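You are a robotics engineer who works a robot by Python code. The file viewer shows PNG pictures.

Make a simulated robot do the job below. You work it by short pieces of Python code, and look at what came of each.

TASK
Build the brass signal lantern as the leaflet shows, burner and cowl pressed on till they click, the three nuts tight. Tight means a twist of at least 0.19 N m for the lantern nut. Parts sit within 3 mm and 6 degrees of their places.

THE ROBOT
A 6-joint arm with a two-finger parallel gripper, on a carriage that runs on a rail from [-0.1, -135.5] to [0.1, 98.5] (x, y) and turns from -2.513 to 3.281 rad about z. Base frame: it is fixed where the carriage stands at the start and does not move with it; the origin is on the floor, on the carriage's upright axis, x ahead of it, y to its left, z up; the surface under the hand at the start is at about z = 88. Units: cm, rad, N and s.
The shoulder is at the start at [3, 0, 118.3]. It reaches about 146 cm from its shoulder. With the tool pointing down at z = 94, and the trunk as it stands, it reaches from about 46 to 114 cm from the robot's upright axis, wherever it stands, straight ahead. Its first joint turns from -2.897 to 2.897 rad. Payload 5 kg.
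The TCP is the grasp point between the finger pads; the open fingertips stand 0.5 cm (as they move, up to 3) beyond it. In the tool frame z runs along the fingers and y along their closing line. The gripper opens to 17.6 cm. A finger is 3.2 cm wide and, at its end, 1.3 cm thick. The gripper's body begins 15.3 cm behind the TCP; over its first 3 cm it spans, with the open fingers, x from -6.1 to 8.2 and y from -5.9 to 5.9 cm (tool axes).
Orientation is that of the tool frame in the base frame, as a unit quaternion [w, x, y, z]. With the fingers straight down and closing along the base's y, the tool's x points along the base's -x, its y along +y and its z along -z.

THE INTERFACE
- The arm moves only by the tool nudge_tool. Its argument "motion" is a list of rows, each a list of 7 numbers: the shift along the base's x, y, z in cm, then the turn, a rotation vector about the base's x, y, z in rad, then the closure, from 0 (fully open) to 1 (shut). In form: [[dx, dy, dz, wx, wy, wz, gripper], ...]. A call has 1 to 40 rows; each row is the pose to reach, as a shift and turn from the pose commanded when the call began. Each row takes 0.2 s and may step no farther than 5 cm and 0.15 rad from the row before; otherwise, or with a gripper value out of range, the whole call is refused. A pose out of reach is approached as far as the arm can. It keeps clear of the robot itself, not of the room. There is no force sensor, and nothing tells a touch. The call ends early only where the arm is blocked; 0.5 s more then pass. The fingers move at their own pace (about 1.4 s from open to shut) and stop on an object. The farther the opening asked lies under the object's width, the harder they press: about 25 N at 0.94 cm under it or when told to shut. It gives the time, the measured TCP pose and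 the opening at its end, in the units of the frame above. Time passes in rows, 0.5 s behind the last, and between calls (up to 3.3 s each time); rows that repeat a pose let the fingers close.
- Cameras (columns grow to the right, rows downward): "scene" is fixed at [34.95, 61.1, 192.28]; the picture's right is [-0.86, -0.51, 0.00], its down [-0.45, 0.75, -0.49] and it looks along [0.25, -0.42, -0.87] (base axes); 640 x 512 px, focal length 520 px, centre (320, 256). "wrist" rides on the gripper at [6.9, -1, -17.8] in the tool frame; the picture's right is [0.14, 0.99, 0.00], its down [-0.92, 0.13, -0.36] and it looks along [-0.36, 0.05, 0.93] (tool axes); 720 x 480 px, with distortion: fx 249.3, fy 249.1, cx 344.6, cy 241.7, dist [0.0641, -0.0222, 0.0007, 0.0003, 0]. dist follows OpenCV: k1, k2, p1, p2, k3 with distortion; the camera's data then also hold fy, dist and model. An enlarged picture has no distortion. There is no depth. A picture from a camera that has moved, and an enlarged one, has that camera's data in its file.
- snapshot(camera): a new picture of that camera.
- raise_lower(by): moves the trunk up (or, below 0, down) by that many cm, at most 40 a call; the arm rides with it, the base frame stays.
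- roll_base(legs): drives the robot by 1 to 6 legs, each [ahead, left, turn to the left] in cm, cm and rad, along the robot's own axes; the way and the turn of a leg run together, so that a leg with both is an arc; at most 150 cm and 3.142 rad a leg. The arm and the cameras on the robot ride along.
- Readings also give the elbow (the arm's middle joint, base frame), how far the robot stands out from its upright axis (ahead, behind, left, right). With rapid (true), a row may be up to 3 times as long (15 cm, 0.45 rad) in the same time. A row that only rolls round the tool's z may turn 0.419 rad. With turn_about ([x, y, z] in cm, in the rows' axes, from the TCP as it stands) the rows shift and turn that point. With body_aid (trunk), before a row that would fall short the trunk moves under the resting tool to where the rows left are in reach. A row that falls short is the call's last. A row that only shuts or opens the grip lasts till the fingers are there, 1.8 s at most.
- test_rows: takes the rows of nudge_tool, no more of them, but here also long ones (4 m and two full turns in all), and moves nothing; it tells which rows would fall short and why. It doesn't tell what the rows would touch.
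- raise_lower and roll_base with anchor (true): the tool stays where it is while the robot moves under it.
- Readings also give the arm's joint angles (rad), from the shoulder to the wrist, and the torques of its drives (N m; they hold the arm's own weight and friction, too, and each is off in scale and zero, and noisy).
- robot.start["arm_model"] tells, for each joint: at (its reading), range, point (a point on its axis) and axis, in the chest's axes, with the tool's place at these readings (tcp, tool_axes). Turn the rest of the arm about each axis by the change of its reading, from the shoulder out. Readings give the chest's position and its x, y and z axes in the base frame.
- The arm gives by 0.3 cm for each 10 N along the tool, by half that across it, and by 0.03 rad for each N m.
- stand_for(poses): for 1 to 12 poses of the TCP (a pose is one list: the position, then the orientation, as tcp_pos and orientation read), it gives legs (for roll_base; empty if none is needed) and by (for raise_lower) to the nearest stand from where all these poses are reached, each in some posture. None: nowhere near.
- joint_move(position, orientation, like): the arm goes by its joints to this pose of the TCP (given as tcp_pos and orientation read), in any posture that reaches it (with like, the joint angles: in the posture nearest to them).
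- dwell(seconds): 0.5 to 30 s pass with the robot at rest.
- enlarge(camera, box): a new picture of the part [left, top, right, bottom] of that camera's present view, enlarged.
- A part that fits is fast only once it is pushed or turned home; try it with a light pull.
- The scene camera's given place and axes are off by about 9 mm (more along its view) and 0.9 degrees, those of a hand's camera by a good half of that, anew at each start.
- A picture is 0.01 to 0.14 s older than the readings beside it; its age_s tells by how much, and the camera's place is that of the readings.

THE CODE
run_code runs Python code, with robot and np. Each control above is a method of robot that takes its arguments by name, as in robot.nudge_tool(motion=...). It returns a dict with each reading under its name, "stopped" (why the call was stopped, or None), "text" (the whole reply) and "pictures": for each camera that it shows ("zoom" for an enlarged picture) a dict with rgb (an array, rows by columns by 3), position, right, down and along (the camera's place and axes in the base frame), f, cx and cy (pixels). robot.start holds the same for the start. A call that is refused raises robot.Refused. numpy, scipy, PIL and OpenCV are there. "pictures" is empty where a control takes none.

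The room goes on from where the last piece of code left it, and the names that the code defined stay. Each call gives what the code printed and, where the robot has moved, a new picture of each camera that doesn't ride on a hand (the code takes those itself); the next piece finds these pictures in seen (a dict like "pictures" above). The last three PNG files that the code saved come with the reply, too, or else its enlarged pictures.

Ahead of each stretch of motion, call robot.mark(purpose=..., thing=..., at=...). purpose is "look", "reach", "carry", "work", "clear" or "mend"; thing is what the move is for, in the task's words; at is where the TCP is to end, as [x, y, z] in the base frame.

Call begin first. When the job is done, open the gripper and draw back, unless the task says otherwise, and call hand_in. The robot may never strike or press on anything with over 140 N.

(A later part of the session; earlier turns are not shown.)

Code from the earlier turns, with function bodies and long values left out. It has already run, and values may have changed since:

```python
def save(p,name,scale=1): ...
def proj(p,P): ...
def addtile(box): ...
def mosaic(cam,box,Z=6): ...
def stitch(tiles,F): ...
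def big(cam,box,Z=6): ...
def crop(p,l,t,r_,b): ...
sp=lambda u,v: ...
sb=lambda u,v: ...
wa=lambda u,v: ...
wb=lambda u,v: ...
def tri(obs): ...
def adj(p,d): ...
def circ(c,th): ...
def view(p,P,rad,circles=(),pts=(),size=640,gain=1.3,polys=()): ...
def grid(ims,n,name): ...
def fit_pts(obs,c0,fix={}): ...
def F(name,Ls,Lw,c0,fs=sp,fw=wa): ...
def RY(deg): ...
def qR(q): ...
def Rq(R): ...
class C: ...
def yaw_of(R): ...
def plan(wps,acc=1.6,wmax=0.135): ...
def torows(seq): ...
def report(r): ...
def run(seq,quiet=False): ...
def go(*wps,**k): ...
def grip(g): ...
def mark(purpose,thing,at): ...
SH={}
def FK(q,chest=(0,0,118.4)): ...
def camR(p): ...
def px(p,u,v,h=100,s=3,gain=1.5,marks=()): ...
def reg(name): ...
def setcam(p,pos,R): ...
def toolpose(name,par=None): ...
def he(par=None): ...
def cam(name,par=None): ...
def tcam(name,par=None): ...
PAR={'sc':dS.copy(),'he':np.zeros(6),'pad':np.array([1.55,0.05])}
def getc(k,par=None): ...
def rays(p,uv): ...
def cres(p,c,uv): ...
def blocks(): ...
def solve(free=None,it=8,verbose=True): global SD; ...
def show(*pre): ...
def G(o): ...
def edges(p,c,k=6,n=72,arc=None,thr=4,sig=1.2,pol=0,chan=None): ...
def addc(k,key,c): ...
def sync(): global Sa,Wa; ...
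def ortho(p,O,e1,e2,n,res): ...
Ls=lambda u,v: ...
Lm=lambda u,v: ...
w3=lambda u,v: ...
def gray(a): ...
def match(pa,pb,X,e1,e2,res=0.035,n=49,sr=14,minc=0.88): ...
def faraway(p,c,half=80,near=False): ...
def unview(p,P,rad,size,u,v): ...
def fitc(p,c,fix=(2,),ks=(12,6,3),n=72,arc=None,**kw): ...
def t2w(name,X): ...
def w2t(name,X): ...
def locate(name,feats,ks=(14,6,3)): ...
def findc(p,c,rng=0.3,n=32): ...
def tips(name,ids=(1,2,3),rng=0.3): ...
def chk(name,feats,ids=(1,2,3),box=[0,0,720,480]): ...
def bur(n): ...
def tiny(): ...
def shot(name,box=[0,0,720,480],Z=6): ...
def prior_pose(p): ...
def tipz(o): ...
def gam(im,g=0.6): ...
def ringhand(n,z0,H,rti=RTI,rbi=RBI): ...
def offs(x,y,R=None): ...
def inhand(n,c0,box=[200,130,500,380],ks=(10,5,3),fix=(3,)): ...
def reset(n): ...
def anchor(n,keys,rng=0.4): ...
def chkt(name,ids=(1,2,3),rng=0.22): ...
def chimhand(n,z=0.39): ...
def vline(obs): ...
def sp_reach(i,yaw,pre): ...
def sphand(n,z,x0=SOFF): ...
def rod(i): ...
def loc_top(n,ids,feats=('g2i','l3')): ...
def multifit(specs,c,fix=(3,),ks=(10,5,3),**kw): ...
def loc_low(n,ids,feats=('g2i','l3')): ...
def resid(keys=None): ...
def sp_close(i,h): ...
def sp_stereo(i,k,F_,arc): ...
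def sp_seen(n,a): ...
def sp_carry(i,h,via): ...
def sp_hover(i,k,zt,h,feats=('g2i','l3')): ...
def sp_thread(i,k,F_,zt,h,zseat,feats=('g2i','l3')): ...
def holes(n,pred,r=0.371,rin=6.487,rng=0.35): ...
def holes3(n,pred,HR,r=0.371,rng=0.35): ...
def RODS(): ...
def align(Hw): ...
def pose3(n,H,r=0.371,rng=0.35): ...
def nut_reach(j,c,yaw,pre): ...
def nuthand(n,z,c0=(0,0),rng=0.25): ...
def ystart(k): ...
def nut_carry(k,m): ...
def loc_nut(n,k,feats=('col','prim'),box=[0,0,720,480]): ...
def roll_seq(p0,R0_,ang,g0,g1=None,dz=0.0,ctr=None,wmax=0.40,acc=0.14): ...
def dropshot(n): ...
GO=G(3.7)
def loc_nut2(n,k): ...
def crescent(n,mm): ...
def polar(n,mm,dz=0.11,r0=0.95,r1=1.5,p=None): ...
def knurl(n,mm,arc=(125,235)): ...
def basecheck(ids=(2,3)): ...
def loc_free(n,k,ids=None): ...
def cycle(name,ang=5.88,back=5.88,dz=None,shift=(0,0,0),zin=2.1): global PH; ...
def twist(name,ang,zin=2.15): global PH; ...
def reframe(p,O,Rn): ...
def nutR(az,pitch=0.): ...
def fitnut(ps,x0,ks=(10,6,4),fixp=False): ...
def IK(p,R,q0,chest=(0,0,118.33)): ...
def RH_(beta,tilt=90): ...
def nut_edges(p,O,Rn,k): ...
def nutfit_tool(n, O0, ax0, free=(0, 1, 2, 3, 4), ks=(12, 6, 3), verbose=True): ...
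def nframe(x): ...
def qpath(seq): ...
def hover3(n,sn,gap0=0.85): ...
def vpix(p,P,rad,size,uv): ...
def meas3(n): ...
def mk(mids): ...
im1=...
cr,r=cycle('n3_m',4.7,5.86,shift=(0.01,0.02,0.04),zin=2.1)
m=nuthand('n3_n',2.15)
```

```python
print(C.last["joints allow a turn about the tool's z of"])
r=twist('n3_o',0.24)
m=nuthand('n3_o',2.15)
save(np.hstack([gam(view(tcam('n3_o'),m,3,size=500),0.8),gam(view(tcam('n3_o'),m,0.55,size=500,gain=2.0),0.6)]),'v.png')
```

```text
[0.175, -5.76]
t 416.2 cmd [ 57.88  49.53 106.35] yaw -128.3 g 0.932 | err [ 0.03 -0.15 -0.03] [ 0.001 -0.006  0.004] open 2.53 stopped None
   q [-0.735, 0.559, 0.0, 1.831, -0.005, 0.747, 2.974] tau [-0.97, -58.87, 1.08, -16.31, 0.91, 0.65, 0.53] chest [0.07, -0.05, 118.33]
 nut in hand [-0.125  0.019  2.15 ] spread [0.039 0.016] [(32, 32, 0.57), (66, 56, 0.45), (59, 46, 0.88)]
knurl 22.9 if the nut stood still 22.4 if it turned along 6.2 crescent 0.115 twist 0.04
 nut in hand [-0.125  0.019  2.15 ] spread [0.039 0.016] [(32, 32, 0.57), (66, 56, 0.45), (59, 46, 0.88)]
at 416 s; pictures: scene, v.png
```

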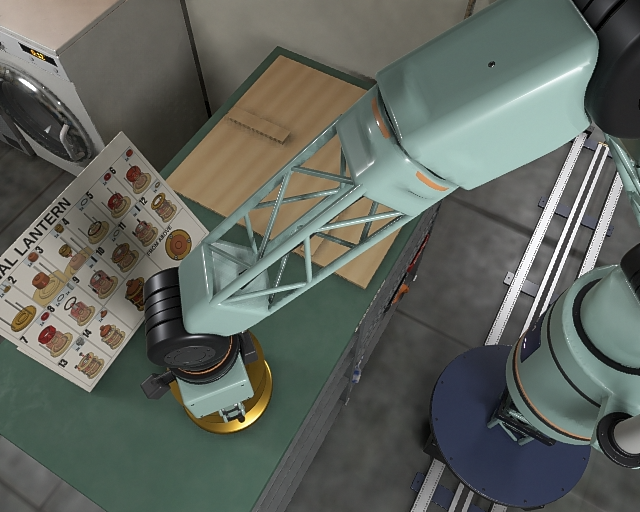

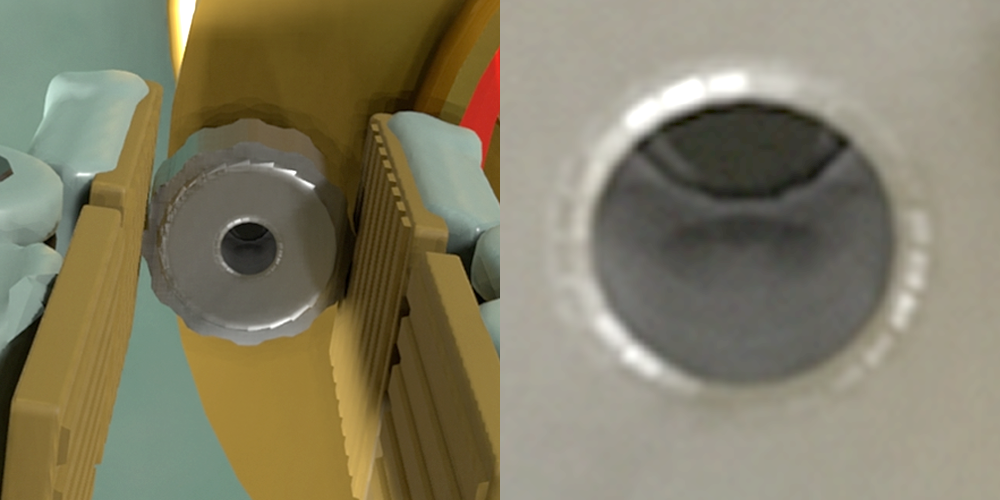

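```python
cw=np.array([65.4,-24.5,92.5])
good=[]
for k in SH:
    try:
        p=cam(k)
    except Exception as e: continue
    u=proj(p,cw)[0]; dep=(cw-np.array(p['position']))@np.array(p['along'])
    H,W=p['rgb'].shape[:2]
    if dep>0 and 0<u[0]<W and 0<u[1]<H:
        dv=cw-np.array(p['position']); 
        good.append(k); print(k,np.round(p['position'],1),'dist',round(np.linalg.norm(dv),1),'elev',round(np.degrees(np.arctan2(-dv[2],np.hypot(*dv[:2])))),'px/cm',round(p['f']/dep,1),'uv',(u/[W,H]).round(2),'T:'+k in PAR and np.abs(PAR['T:'+k]).max()>0)
tiny()
```

```text
w0 [ 52.   -6.9 136.9] dist 49.6 elev 64 px/cm 33.0 uv [0.32 0.35] True
w1 [ 48.6  -3.9 118.9] dist 37.5 elev 45 px/cm 59.5 uv [0.11 0.35] True
S0 [ 35.2  61.3 191.1] dist 134.2 elev 47 px/cm 24.0 uv [0.68 0.26] False
S1 [ 35.2  61.3 191.1] dist 134.2 elev 47 px/cm 24.0 uv [0.68 0.26] False
SM [ 35.2  61.3 191.1] dist 134.2 elev 47 px/cm 24.0 uv [0.6  0.27] False
S2 [ 35.2  61.3 191.1] dist 134.2 elev 47 px/cm 24.0 uv [0.68 0.26] False
w26 [ 74.5 -27.8 108.9] dist 19.0 elev 59 px/cm 111.1 uv [0.66 0.12] True
w31 [ 61.9 -14.1 108.8] dist 19.6 elev 56 px/cm 115.6 uv [0.23 0.07] True
S3 [ 35.2  61.3 191.1] dist 134.2 elev 47 px/cm 24.0 uv [0.51 0.82] False
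sp5_a [ 53.7  -6.6 112. ] dist 29.0 elev 42 px/cm 59.7 uv [0.59 0.72] False
sp5_c [ 63.3  43.9 127.1] dist 76.7 elev 27 px/cm 26.4 uv [0.43 0.95] True
sp5_d [ 63.2  44.  125.9] dist 76.3 elev 26 px/cm 26.9 uv [0.43 0.97] True
sp4_a [ 49.6 -20.5 112.1] dist 25.4 elev 50 px/cm 68.1 uv [0.27 0.57] False
sp3_a [ 57.3 -26.9 111.9] dist 21.2 elev 67 px/cm 85.6 uv [0.3  0.27] False
g_a [100.6 -20.6 110. ] dist 39.5 elev 26 px/cm 64.7 uv [0.9  0.75] True
g_b [100.8 -20.5 107.2] dist 38.5 elev 22 px/cm 72.7 uv [0.95 0.8 ] False
sp2_a [ 57.4 -31.2 112.1] dist 22.2 elev 62 px/cm 78.9 uv [0.28 0.38] False
sp1_a [ 49.7 -34.2 111.9] dist 26.8 elev 46 px/cm 60.7 uv [0.44 0.72] False
sp0_a [ 53.6 -29.1 112. ] dist 23.3 elev 57 px/cm 87.3 uv [0.7  0.22] False
sp0_c [ 63.2  44.  127.1] dist 76.8 elev 27 px/cm 26.4 uv [0.43 0.96] True
sp0_d [ 63.2  43.9 125.9] dist 76.1 elev 26 px/cm 27.0 uv [0.43 0.97] True
n1_a [ 77.9 -37.6 110.1] dist 25.3 elev 44 px/cm 108.2 uv [0.86 0.03] False
n1_c [ 70.   41.  125.3] dist 73.4 elev 27 px/cm 34.6 uv [0.89 0.75] True
n1_d [ 70.1  41.3 124.2] dist 73.2 elev 26 px/cm 35.3 uv [0.9  0.76] True
n1_e [ 70.1  41.3 123.8] dist 73.0 elev 25 px/cm 35.5 uv [0.9  0.76] True
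n1_f [ 67.9  43.5 123.6] dist 74.8 elev 25 px/cm 30.4 uv [0.73 0.92] True
S6 [ 35.2  61.3 191.1] dist 134.2 elev 47 px/cm 24.0 uv [0.24 0.96] False
n1_g [ 69.9  41.3 123.5] dist 72.9 elev 25 px/cm 35.7 uv [0.91 0.76] True
n1_m [ 68.6  43.3 123.3] dist 74.6 elev 24 px/cm 31.1 uv [0.75 0.91] True
n2_a [ 73.6 -38.2 110. ] dist 23.7 elev 48 px/cm 95.3 uv [0.8  0.25] False
n2_c [ 76.6  52.5 125.2] dist 84.4 elev 23 px/cm 30.8 uv [0.87 0.87] True
n2_d [ 76.6  52.5 123.9] dist 83.9 elev 22 px/cm 31.6 uv [0.88 0.88] True
n3_a [ 69.8 -50.8 111.4] dist 32.7 elev 35 px/cm 56.1 uv [0.36 0.82] False
n3_d [ 42.3  60.1 113.7] dist 90.2 elev 14 px/cm 21.1 uv [0.73 0.54] False
n3_g [ 63.4  53.6 125.8] dist 84.9 elev 23 px/cm 31.0 uv [0.9  0.83] False
n3_h2 [ 63.4  53.5 123.8] dist 84.1 elev 22 px/cm 32.3 uv [0.91 0.85] True
at 416 s; pictures: z.png
```

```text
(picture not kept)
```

```python
ims=[gam(view(cam(k),cw,8,size=520),0.75) for k in ('g_a','g_b','sp5_a','sp1_a','n2_a','w1')]
save(np.vstack([np.hstack(ims[:3]),np.hstack(ims[3:])]),'v.png')
ims=[gam(view(cam(k),cw,8,size=520),0.75) for k in ('sp4_a','sp3_a','sp2_a','sp0_a','n3_a','n3_d')]
save(np.vstack([np.hstack(ims[:3]),np.hstack(ims[3:])]),'w.png')
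```

```text
at 416 s; pictures: v.png, w.png
```

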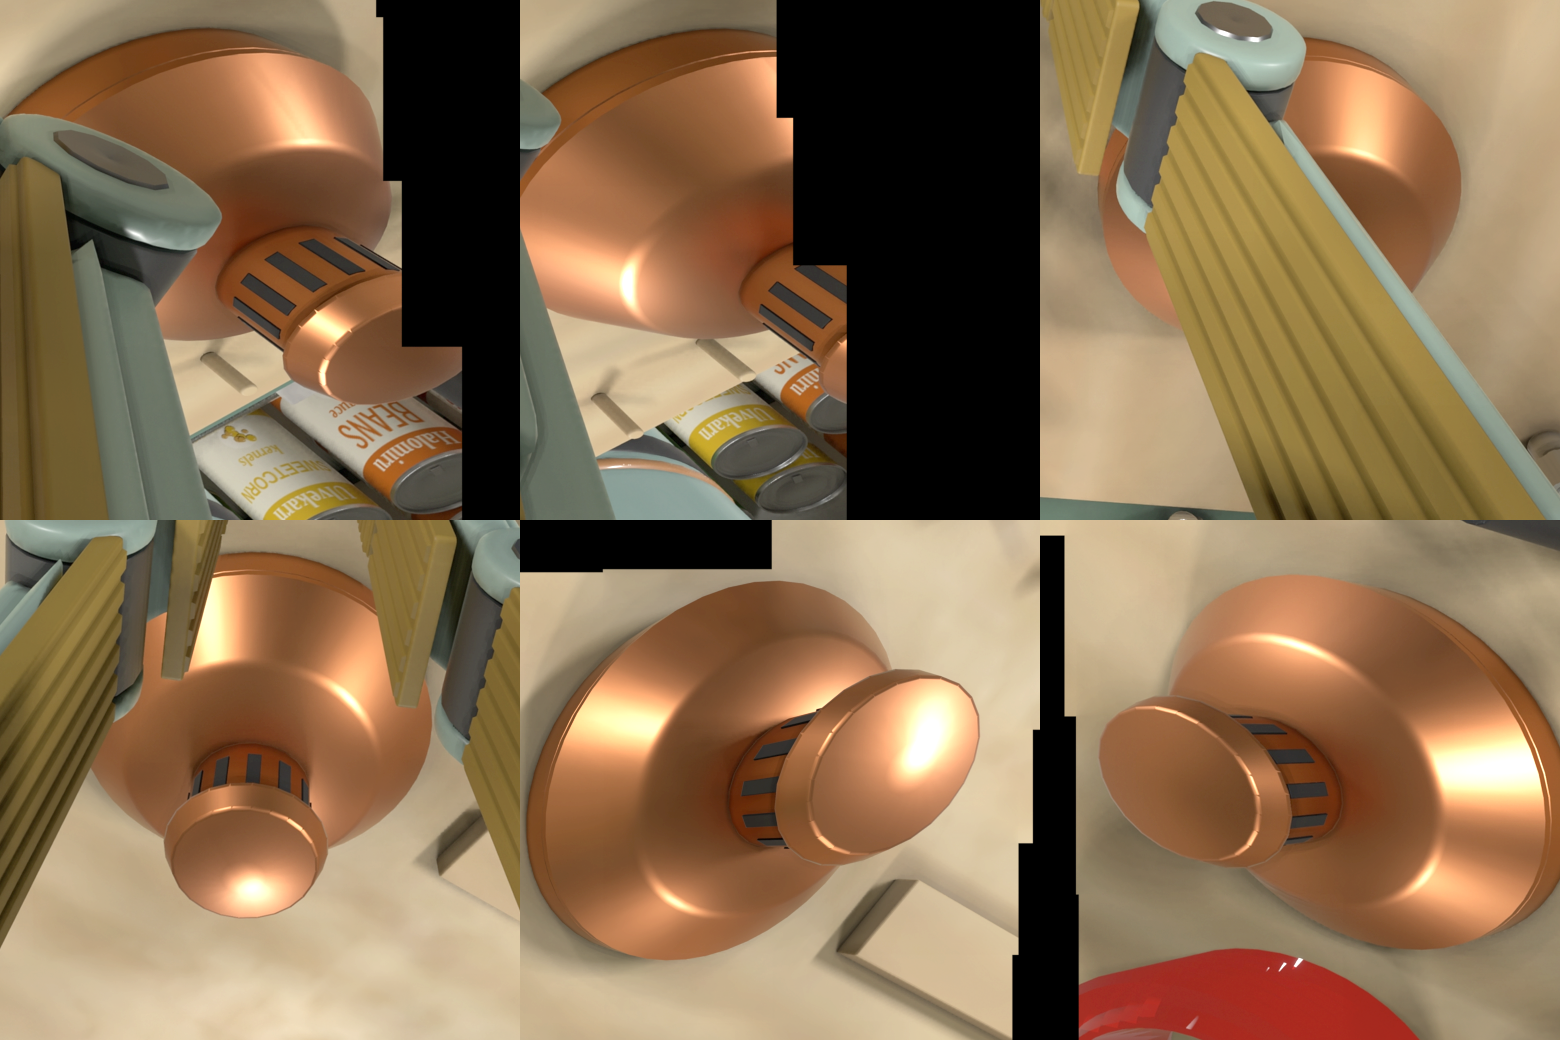

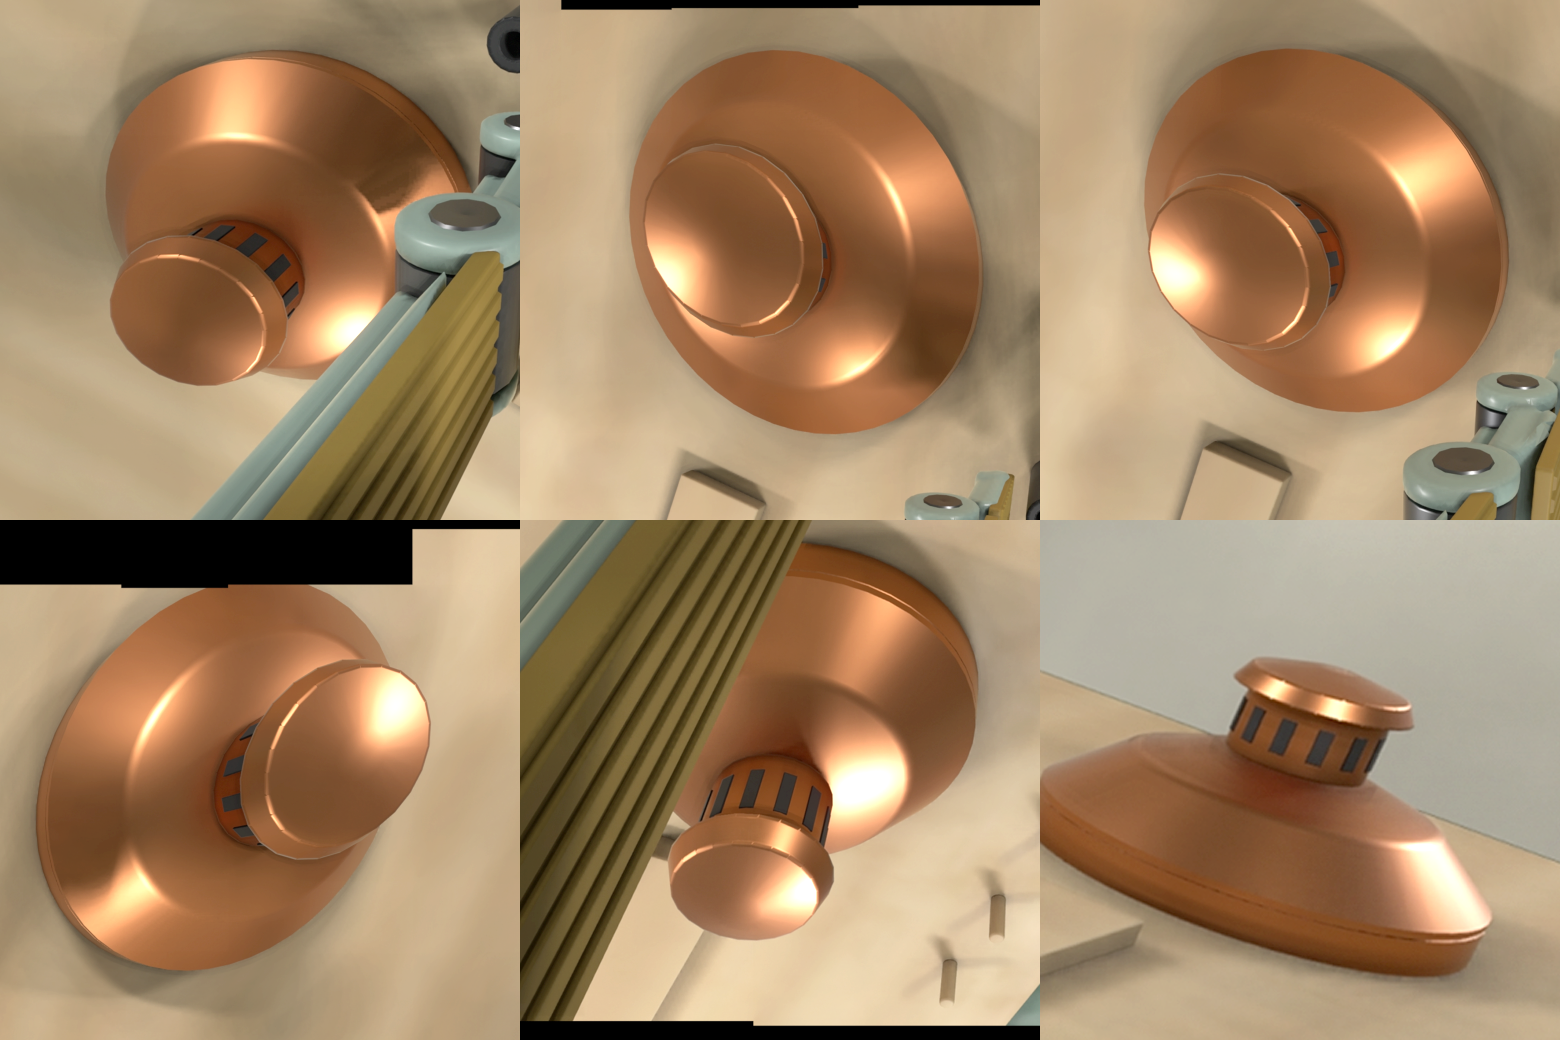

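```python
def mf(c,views,half,near,fix=(),ks=(14,7,4)):
    specs=[(cam(k),faraway(cam(k),c,half,near)) for k in views]
    x=multifit(specs,c,fix=fix,ks=ks); return x
V=('sp4_a','sp3_a','sp2_a','sp0_a','n2_a','w1')
rim=mf([65.4,-24.5,90.3,5.96],('sp3_a','sp2_a','w0','w26'),150,False,ks=(25,10,4)); print('rim',rim)
capl=mf([rim[0],rim[1],95.3,2.0],V+('n3_a','sp1_a'),95,True,ks=(25,10,4)); print('cap low',capl)
capu=mf([rim[0],rim[1],95.8,1.75],V+('n3_a','sp1_a'),50,False,ks=(25,10,4)); print('cap up',capu)
ims=[gam(view(cam(k),cw,8,circles=[rim,capl,capu],size=520),0.75) for k in ('sp4_a','sp3_a','n2_a','w1','n3_a','n3_d')]
save(np.vstack([np.hstack(ims[:3]),np.hstack(ims[3:])]),'w.png')
```

```text
rim [ 65.458 -24.576  90.288   5.89 ]
cap low [ 65.511 -24.599  95.606   1.972]
cap up [ 65.548 -24.562  95.758   1.877]
at 416 s; pictures: w.png
```

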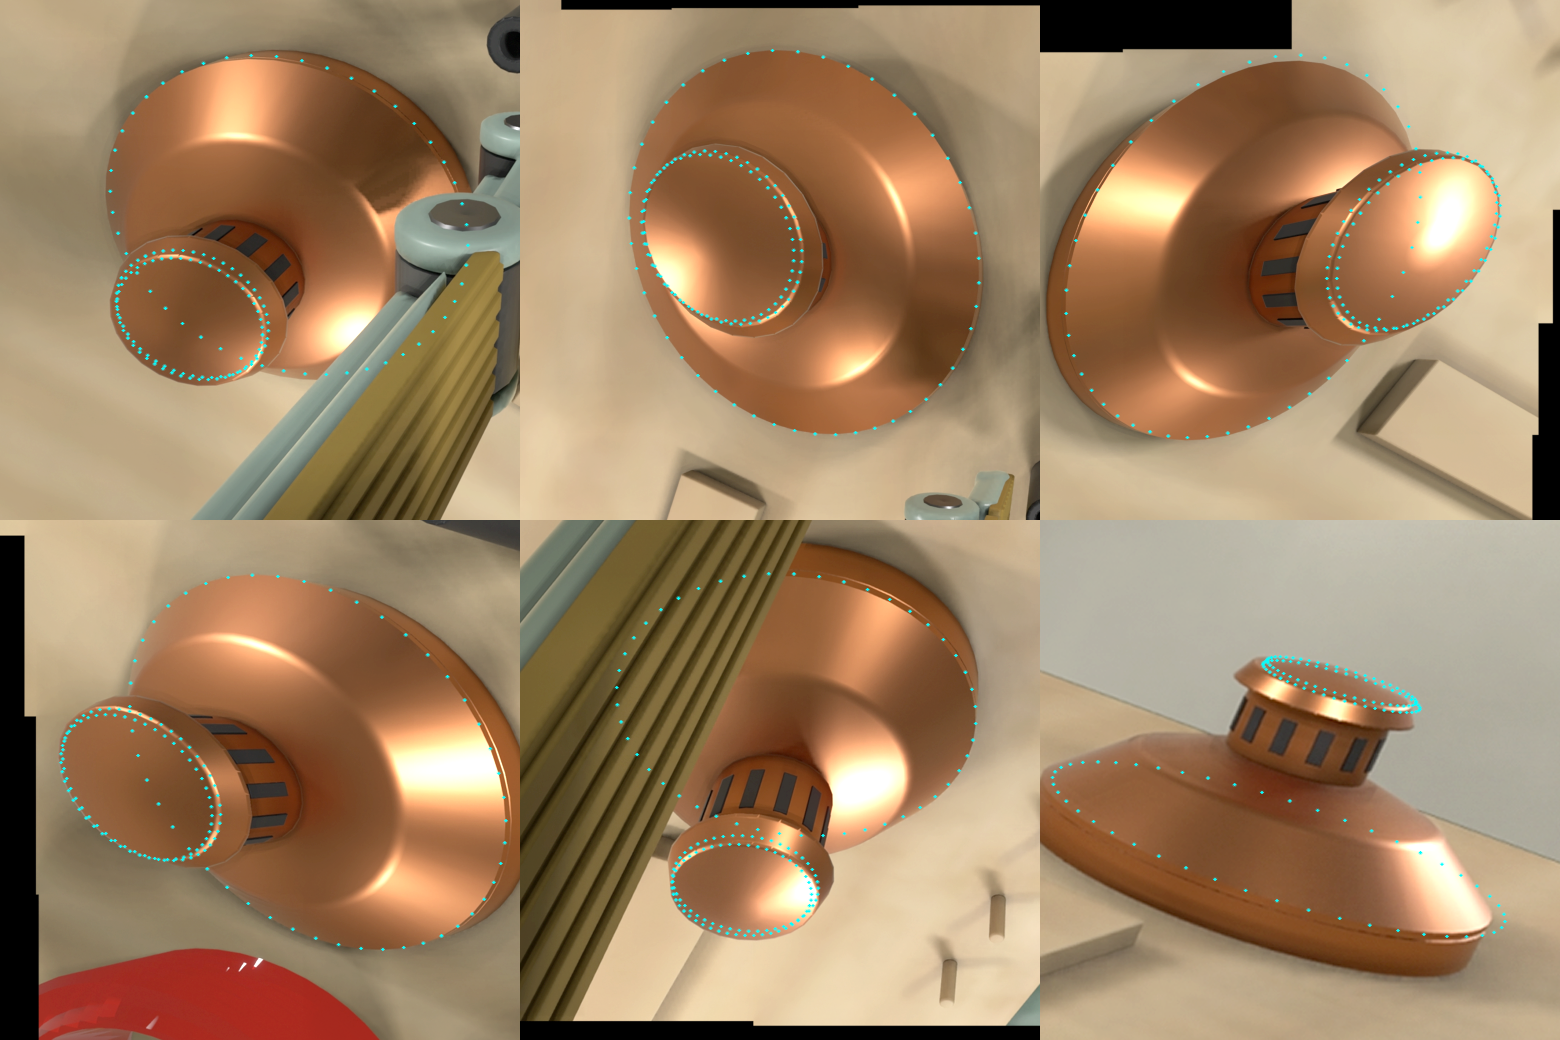

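```python
V2=('sp4_a','sp3_a','sp2_a','sp0_a','w1','n3_a','sp1_a')
capl=mf([65.5,-24.58,95.2,2.25],V2,95,True,ks=(10,6,4)); print('cap low',capl,multifit.q)
capu=mf([65.5,-24.58,95.72,1.92],V2,40,False,ks=(6,4)); print('cap up',capu,multifit.q)
neckb=mf([65.48,-24.58,93.45,1.8],('sp4_a','sp0_a','w1','n3_a','sp1_a','g_a'),60,True,ks=(15,6,4)); print('neck base',neckb,multifit.q)
skb=mf([65.46,-24.58,88.85,5.7],('w1','n3_a','g_a','sp1_a','g_b'),25,True,fix=(0,1,2),ks=(15,6,4)); print('skirt',skb,multifit.q)
ims=[gam(view(cam(k),cw,8,circles=[rim,capl,capu,neckb,skb],size=520),0.75) for k in ('sp4_a','sp3_a','g_a','w1','n3_a')]
ims.append(gam(view(cam('n3_d'),cw,9,size=520),0.75))
save(np.vstack([np.hstack(ims[:3]),np.hstack(ims[3:])]),'w.png')
pp=cam('n3_d'); sh=np.array([-0.2,-0.07,-0.1,0])
save(gam(view(pp,cw,9,circles=[c+sh for c in (rim,capl,capu,neckb,skb)],size=1300),0.75),'v.png')
```

```text
cap low [ 65.456 -24.603  95.195   2.281] [(30, np.float64(2.55)), (37, np.float64(0.68)), (26, np.float64(2.07)), (37, np.float64(0.42)), (37, np.float64(0.73)), (38, np.float64(1.54)), (16, np.float64(1.76))]
cap up [ 65.468 -24.611  95.686   1.965] [(16, np.float64(1.38)), (8, np.float64(1.01)), (13, np.float64(2.1)), (16, np.float64(0.37)), (6, np.float64(0.98)), (10, np.float64(1.55))]
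neck base [ 65.326 -24.558  93.341   1.71 ] [(24, np.float64(2.55)), (17, np.float64(1.17)), (8, np.float64(0.9)), (12, np.float64(2.31)), (12, np.float64(1.42)), (14, np.float64(0.78))]
skirt [ 65.46  -24.58   88.85    5.883] [(10, np.float64(0.27)), (8, np.float64(0.81)), (9, np.float64(2.83)), (10, np.float64(1.42)), (5, np.float64(2.72))]
at 416 s; pictures: w.png, v.png
```

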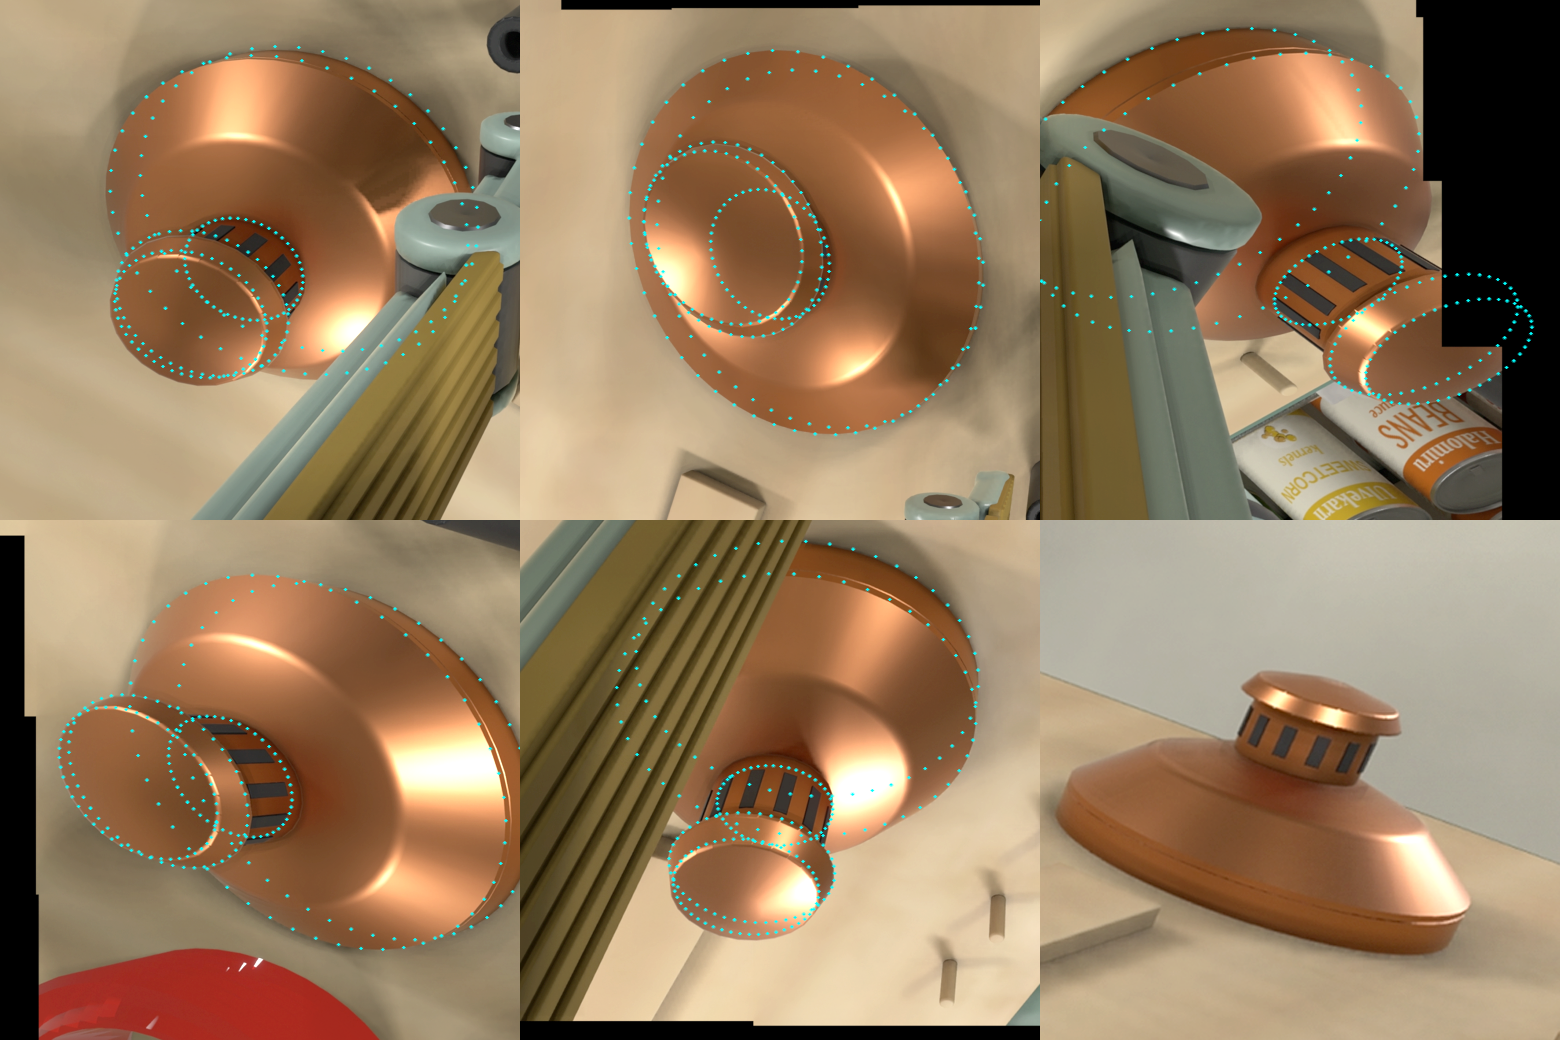

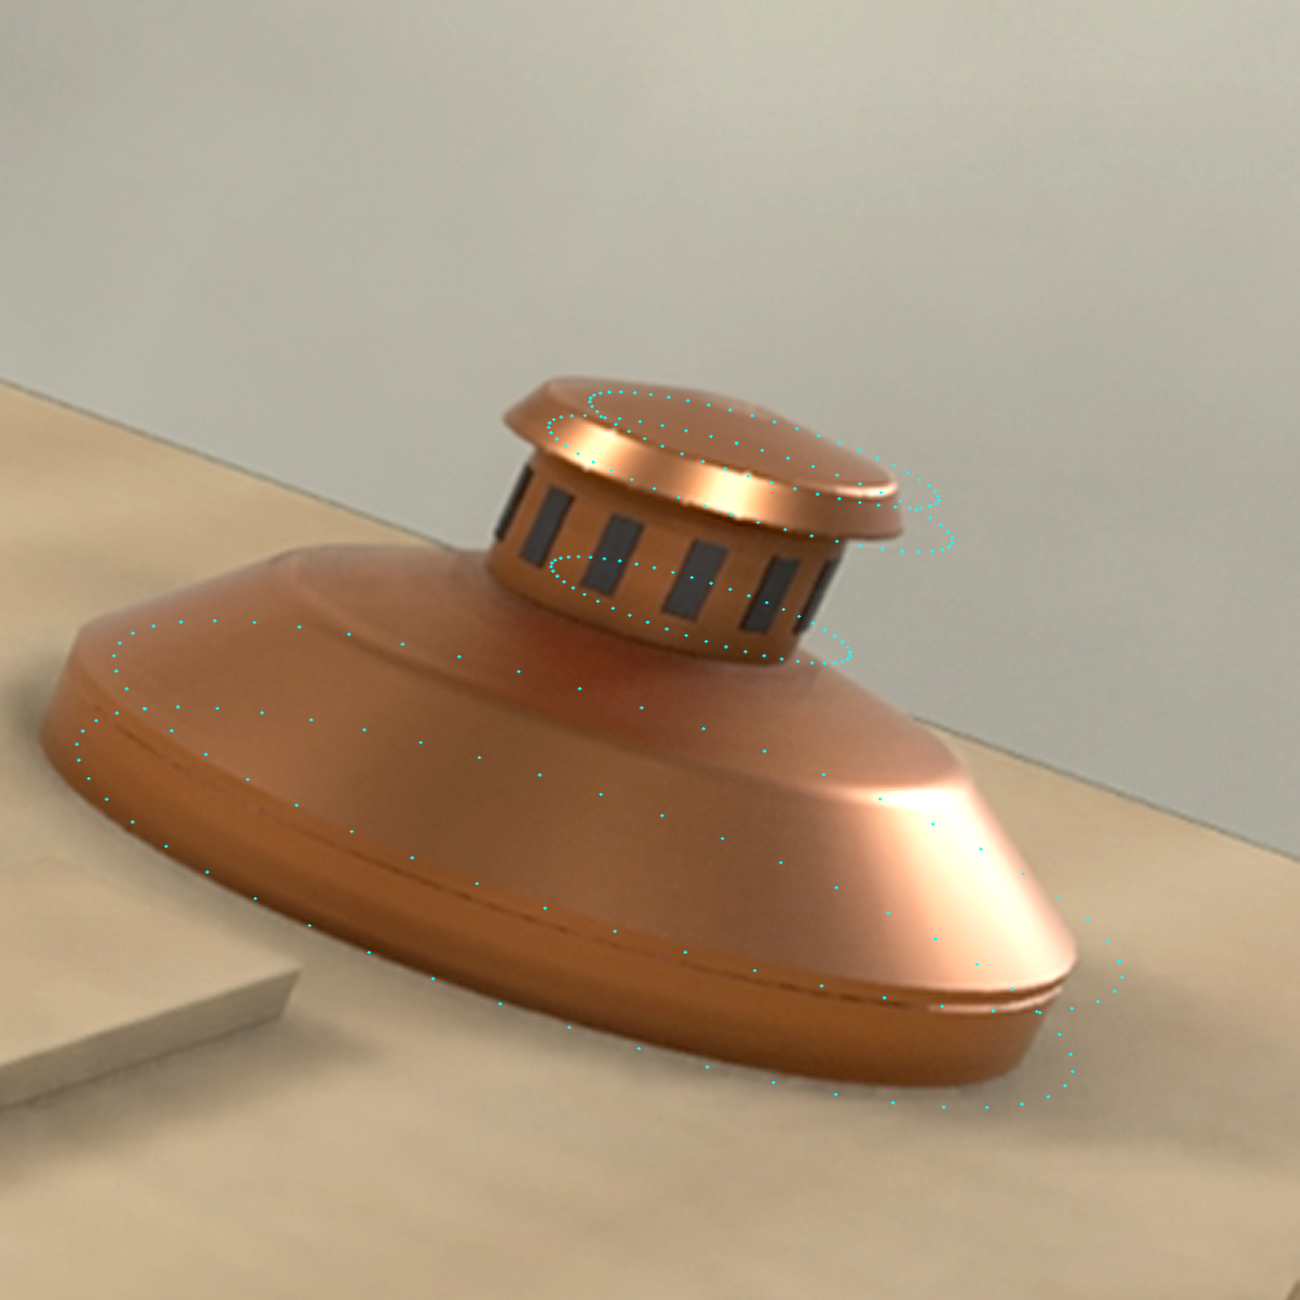

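```python
CW=np.array([65.46,-24.595])
gw=G(6.4)
mark('clear','third nut',C.p+[0,0,4])
p0=C.p.copy()
hvc=np.array([CW[0]+0.05,CW[1]+0.16,99.3])
sv=C.g; C.g=GO
s2=plan([dict(p=p0+[0,0,4.5],R=C.R,g=GO),dict(p=[60,36,112],yaw=-120,g=G(4.5)),dict(p=hvc+[-0.3,4,6],yaw=-92,g=gw),dict(p=hvc,yaw=-92,g=gw,v=2)])
C.g=sv
seq=[(p0,C.R,GO)]+s2
print(len(seq)); print([np.round(s[0],1).tolist() for s in seq[:9]],[np.round(s[0],1).tolist() for s in seq[-6:]])
t=robot.test_rows(motion=torows(seq)); print(t['text'][:200]); assert 'every row' in t['text']
mark('reach','cowl',hvc)
run(seq)
shot('cw_a'); reg('cw_a')
pw=cam('cw_a')
save(gam(view(pw,[*CW,93],8,circles=[rim,capl,capu],size=1000),0.75),'v.png')
SH['S_l']=big('scene',[150,310,280,440],6)
save(gam(SH['S_l']['rgb'],0.8),'s.png',0.6 if SH['S_l']['rgb'].shape[0]>1800 else 1)
```

```text
25
[[57.9, 49.5, 106.3], [57.9, 49.5, 107.1], [57.9, 49.5, 108.5], [57.9, 49.2, 108.9], [58.1, 48.1, 110.4], [58.6, 44.8, 111.3], [59.3, 40.3, 111.6], [60.0, 35.8, 111.8], [60.4, 31.3, 111.4]] [[65.0, -17.9, 105.5], [65.2, -20.2, 104.4], [65.3, -21.7, 103.1], [65.4, -22.9, 101.6], [65.5, -24.0, 100.0], [65.5, -24.4, 99.3]]
every row is in reach
t 421.9 cmd [ 65.51 -24.44  99.3 ] yaw -92.0 g 0.636 | err [-0.1   0.    0.15] [ 0.003 -0.     0.001] open 6.43 stopped None
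   q [0.375, 0.571, 0.0, 2.023, 0.003, 0.552, 1.229] tau [0.64, -56.37, 0.72, -13.94, 0.33, 0.58, 0.35] chest [0.06, -0.04, 118.33]
at 422 s; pictures: scene, v.png, s.png
```

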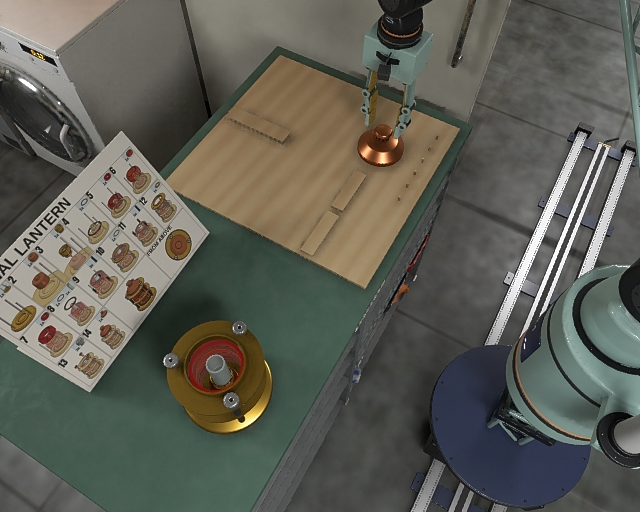

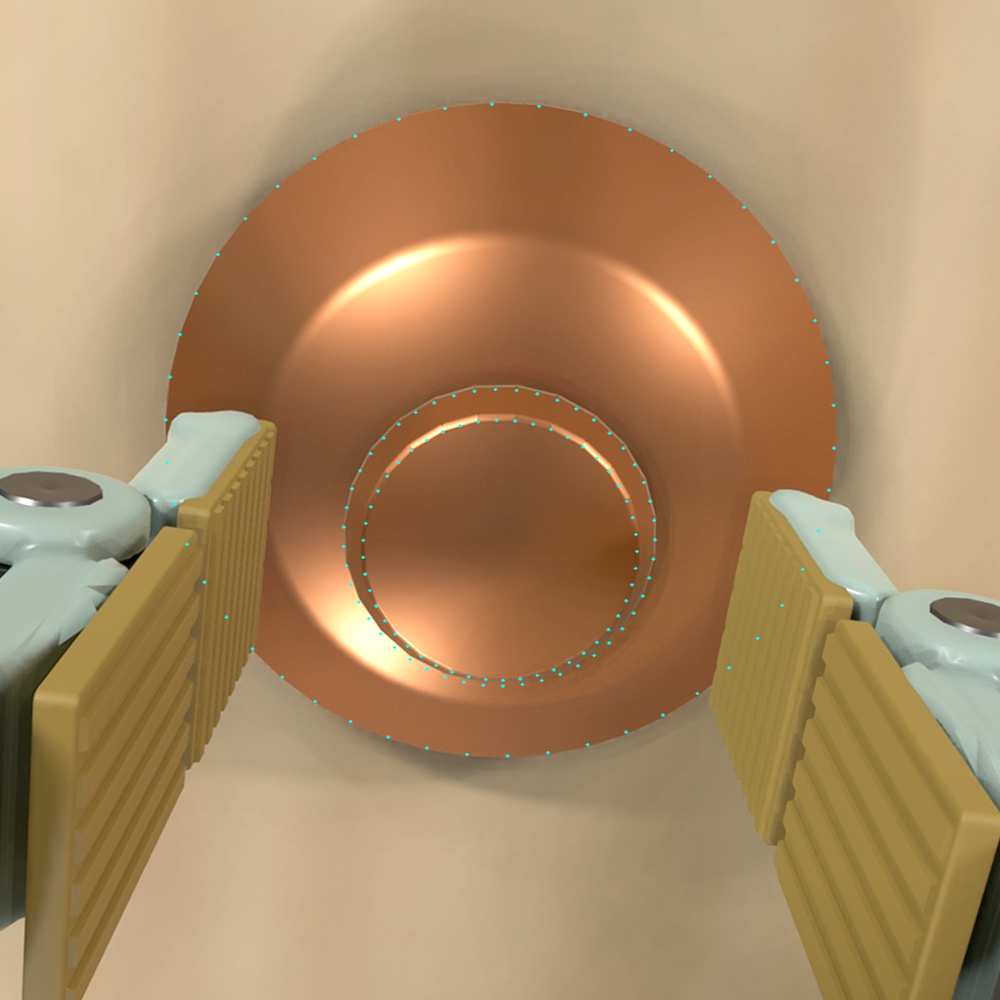

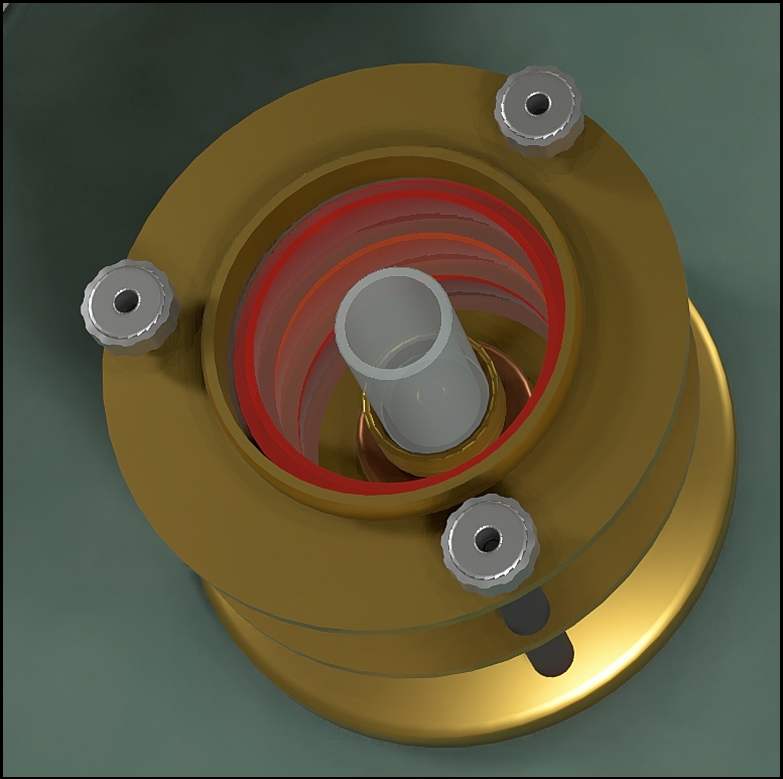

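```python
ps=cam('S_l')
for k in ('col','prim'):
    c=getc(k); f=fitc(ps,c,fix=(2,3),ks=(4,2)); print(k,np.round(c,3),np.round(f-c,3),fitc.q)
NTOP={}
for i in (1,2,3):
    r_=rod(i); c=findc(ps,[r_[0],r_[1],104.25,0.335],0.2); f=fitc(ps,c,fix=(2,),ks=(3,2))
    o=np.array(ps['position']); dv=(f[:3]-o); s=((r_-o)[:2]@dv[:2])/(dv[:2]@dv[:2]); T=o+s*dv
    print('nut',i,np.round(f[:3]-r_,3),round(f[3],3),'top z if on the rod axis',T[2].round(3)); NTOP[i]=f
pt=tcam('cw_a')
c=w2t('cw_a',rim[:3]); print('rim expected in tool',c)
f=fitc(pt,[*c,5.89],fix=(3,),ks=(6,3),arc=[(-70,70),(135,225)]); print('rim',f,fitc.q)
f1=fitc(pt,[*c,5.89],fix=(2,3),ks=(6,3),arc=[(-70,70),(135,225)]); print('rim z fixed',f1,fitc.q)
c=w2t('cw_a',capl[:3]); f2=fitc(pt,[*c,2.28],fix=(2,),ks=(8,3),arc=[(-110,110)]); print('cap',c,f2,fitc.q)
print(t2w('cw_a',f1[:3]),t2w('cw_a',f2[:3]),toolpose('cw_a')[0]-C.p)
tiny()
```

```text
col [ 64.241  45.39  103.288   5.045] [-0.002  0.036  0.     0.   ] (72, 72, 0.15)
prim [ 64.241  45.39  102.076   8.496] [0.002 0.034 0.    0.   ] (67, 65, 0.19)
nut 1 [ 0.014 -0.01   0.884] 0.327 top z if on the rod axis 104.29
nut 2 [0.017 0.005 0.884] 0.332 top z if on the rod axis 104.283
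nut 3 [0.009 0.008 0.879] 0.332 top z if on the rod axis 104.263
rim expected in tool [-0.085 -0.01   9.12 ]
rim [-0.072  0.001  9.025  5.89 ] (46, 46, 0.21)
rim z fixed [-0.074  0.004  9.12   5.89 ] (46, 29, 0.57)
cap [-0.097 -0.02   4.214] [-0.03  -0.017  4.214  2.287] (44, 41, 0.4)
[ 65.472 -24.566  90.288] [ 65.461 -24.537  95.195] [-0.024 -0.085  0.109]
at 422 s; pictures: z.png
```

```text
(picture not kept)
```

```python
GW=G(2.6)
tgt=np.array([C.p[0],C.p[1]-0.04,96.05])
mark('reach','cowl',tgt)
seq=plan([dict(p=tgt,R=C.R,g=G(5.4),v=1.5)])+[(tgt,C.R,GW)]
run(seq)
shot('cw_b'); reg('cw_b')
def cowlhand(n,zr):
    pt=tcam(n)
    f=fitc(pt,[0,0,zr,5.89],fix=(3,),ks=(14,6,3),arc=[(-68,68),(150,210)]); q1=fitc.q
    f2=fitc(pt,[f[0],f[1],f[2]-4.85,2.287],fix=(2,3),ks=(10,4,3),arc=[(-70,70)]); q2=fitc.q
    f3=fitc(pt,[f[0],f[1],f[2]-5.35,1.965],fix=(2,3),ks=(10,4,3),arc=[(150,210)]); q3=fitc.q
    print(n,'rim',f,q1,'cap',f2,q2,'cap top',f3,q3); return f,f2,f3
fs=cowlhand('cw_b',5.8)
save(gam(view(tcam('cw_b'),[0,0,3],8,circles=fs,size=1000),0.75),'v.png')
SH['S_cb']=big('scene',[345,95,420,175],6); save(gam(SH['S_cb']['rgb'],0.8),'s.png',2)
```

```text
t 423.8 cmd [ 65.51 -24.48  96.05] yaw -92.0 g 0.852 | err [ 0.02 -0.08  0.14] [0.003 0.003 0.001] open 4.54 stopped None
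   q [0.375, 0.614, 0.0, 2.037, 0.002, 0.496, 1.23] tau [0.87, -57.38, 1.44, -13.64, 0.43, 0.25, 0.36] chest [0.06, -0.05, 118.33]
cw_b rim [-0.036  0.007  5.778  5.89 ] (39, 39, 0.2) cap [-0.003 -0.021  0.928  2.287] (28, 27, 0.34) cap top [-0.03  -0.005  0.428  1.965] (12, 11, 0.34)
at 424 s; pictures: scene, v.png, s.png
```

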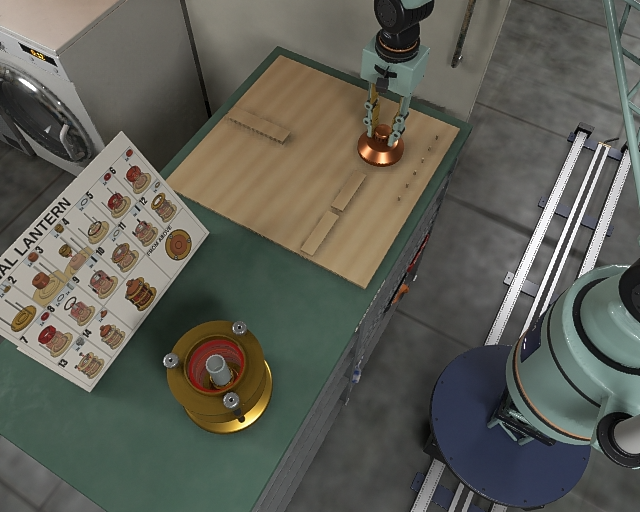

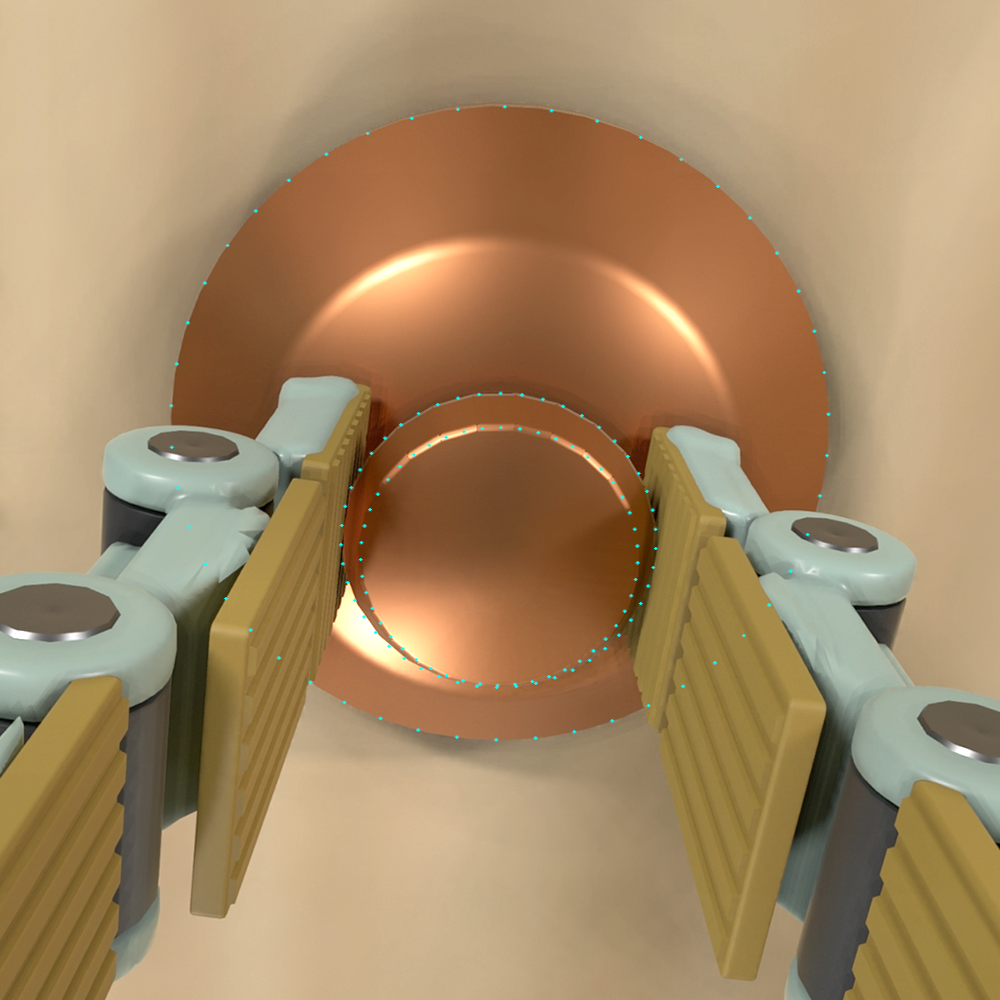

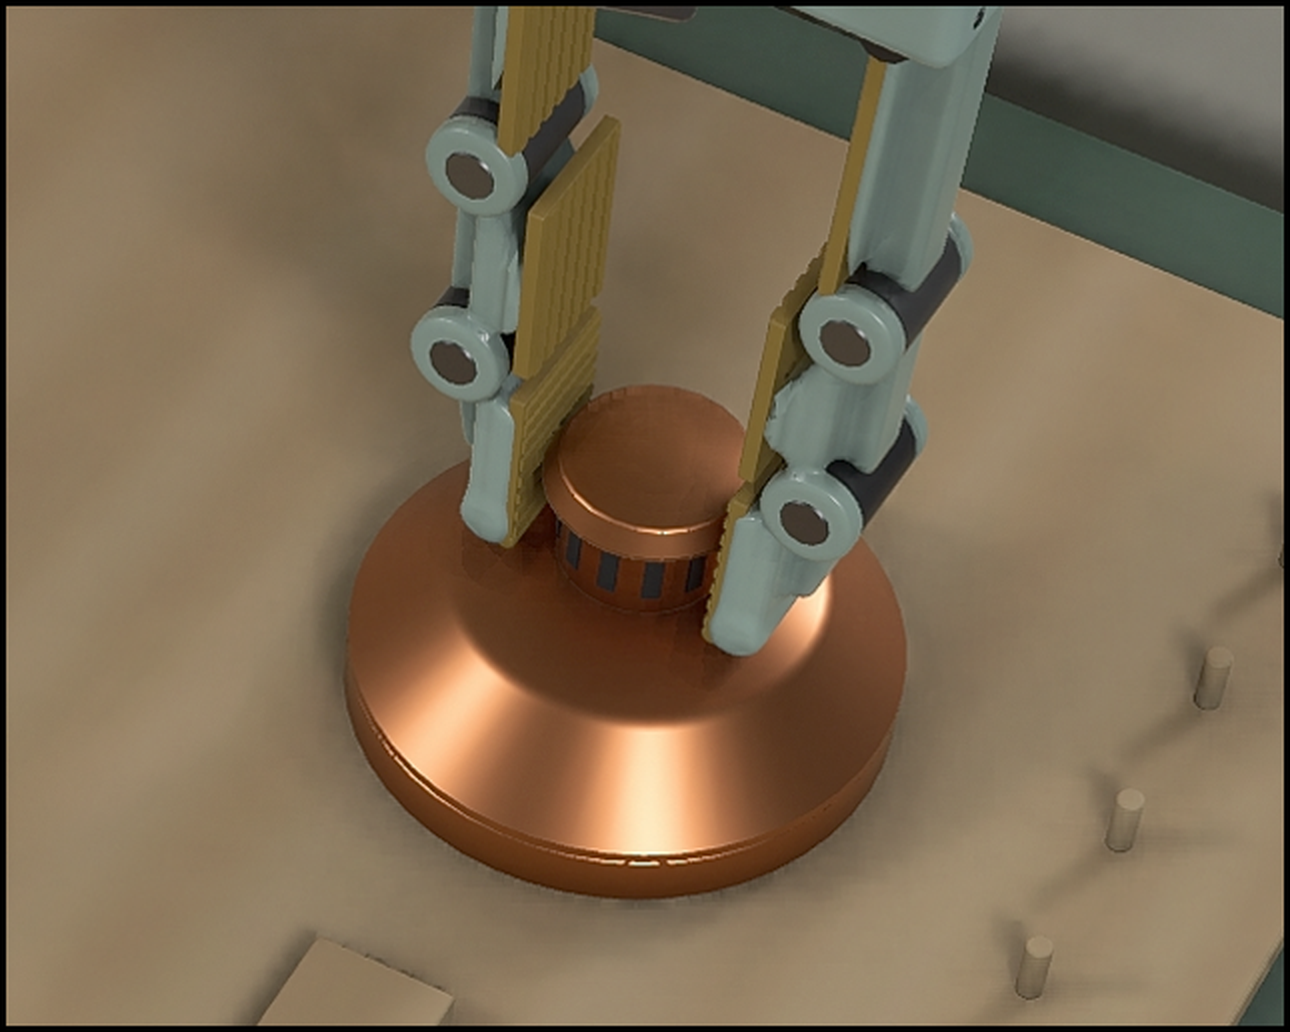

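```python
LC=np.array([64.24,45.425])
hvl=np.array([LC[0],LC[1]+0.15,112.2])
seq=plan([dict(p=C.p+[0,0,5],R=C.R,g=GW),dict(p=[64.8,12,113.5],R=C.R,g=GW),dict(p=hvl+[0,-3,2.6],R=C.R,g=GW),dict(p=hvl,R=C.R,g=GW,v=1.2)])
print(len(seq),[np.round(s[0],1).tolist() for s in seq[-12:]])
t=robot.test_rows(motion=torows(seq)); print(t['text'][:200]); assert 'every row' in t['text']
assert all(s[0][2]>112.1 for s in seq if s[0][1]>25)
mark('carry','cowl',hvl)
run(seq)
shot('cw_c'); reg('cw_c')
fs=cowlhand('cw_c',5.8)
pw=cam('cw_c')
pr_=getc('prim')+[0,0.034,0,0]
save(gam(view(pw,[*LC,105],11,circles=[pr_]+[NTOP[i] for i in (1,2,3)]+[[*t2w('cw_c',fs[0][:3]),5.89]],size=1100),0.75),'v.png')
SH['S_c']=big('scene',[150,310,280,440],6); save(gam(SH['S_c']['rgb'],0.8),'s.png')
```

```text
24 [[64.8, 14.2, 113.5], [64.7, 18.7, 113.8], [64.6, 23.3, 114.0], [64.5, 27.8, 114.2], [64.4, 32.4, 114.4], [64.3, 36.9, 114.6], [64.3, 40.4, 114.6], [64.3, 42.3, 114.2], [64.2, 43.4, 113.7], [64.2, 44.2, 113.4], [64.2, 45.0, 112.7], [64.2, 45.6, 112.2]]
every row is in reach
t 429.1 cmd [ 64.24  45.58 112.2 ] yaw -92.0 g 0.852 | err [-0.01 -0.28  0.09] [ 0.001 -0.001  0.001] open 4.54 stopped None
   q [-0.639, 0.534, 0.0, 1.723, 0.002, 0.885, 2.243] tau [0.32, -59.94, 1.39, -20.11, 0.24, 0.52, 0.57] chest [0.06, -0.06, 118.33]
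cw_c rim [-0.03   0.006  5.771  5.89 ] (39, 36, 0.24) cap [-0.018 -0.016  0.921  2.287] (28, 21, 0.87) cap top [-0.049  0.03   0.421  1.965] (12, 12, 0.41)
at 429 s; pictures: scene, v.png, s.png
```

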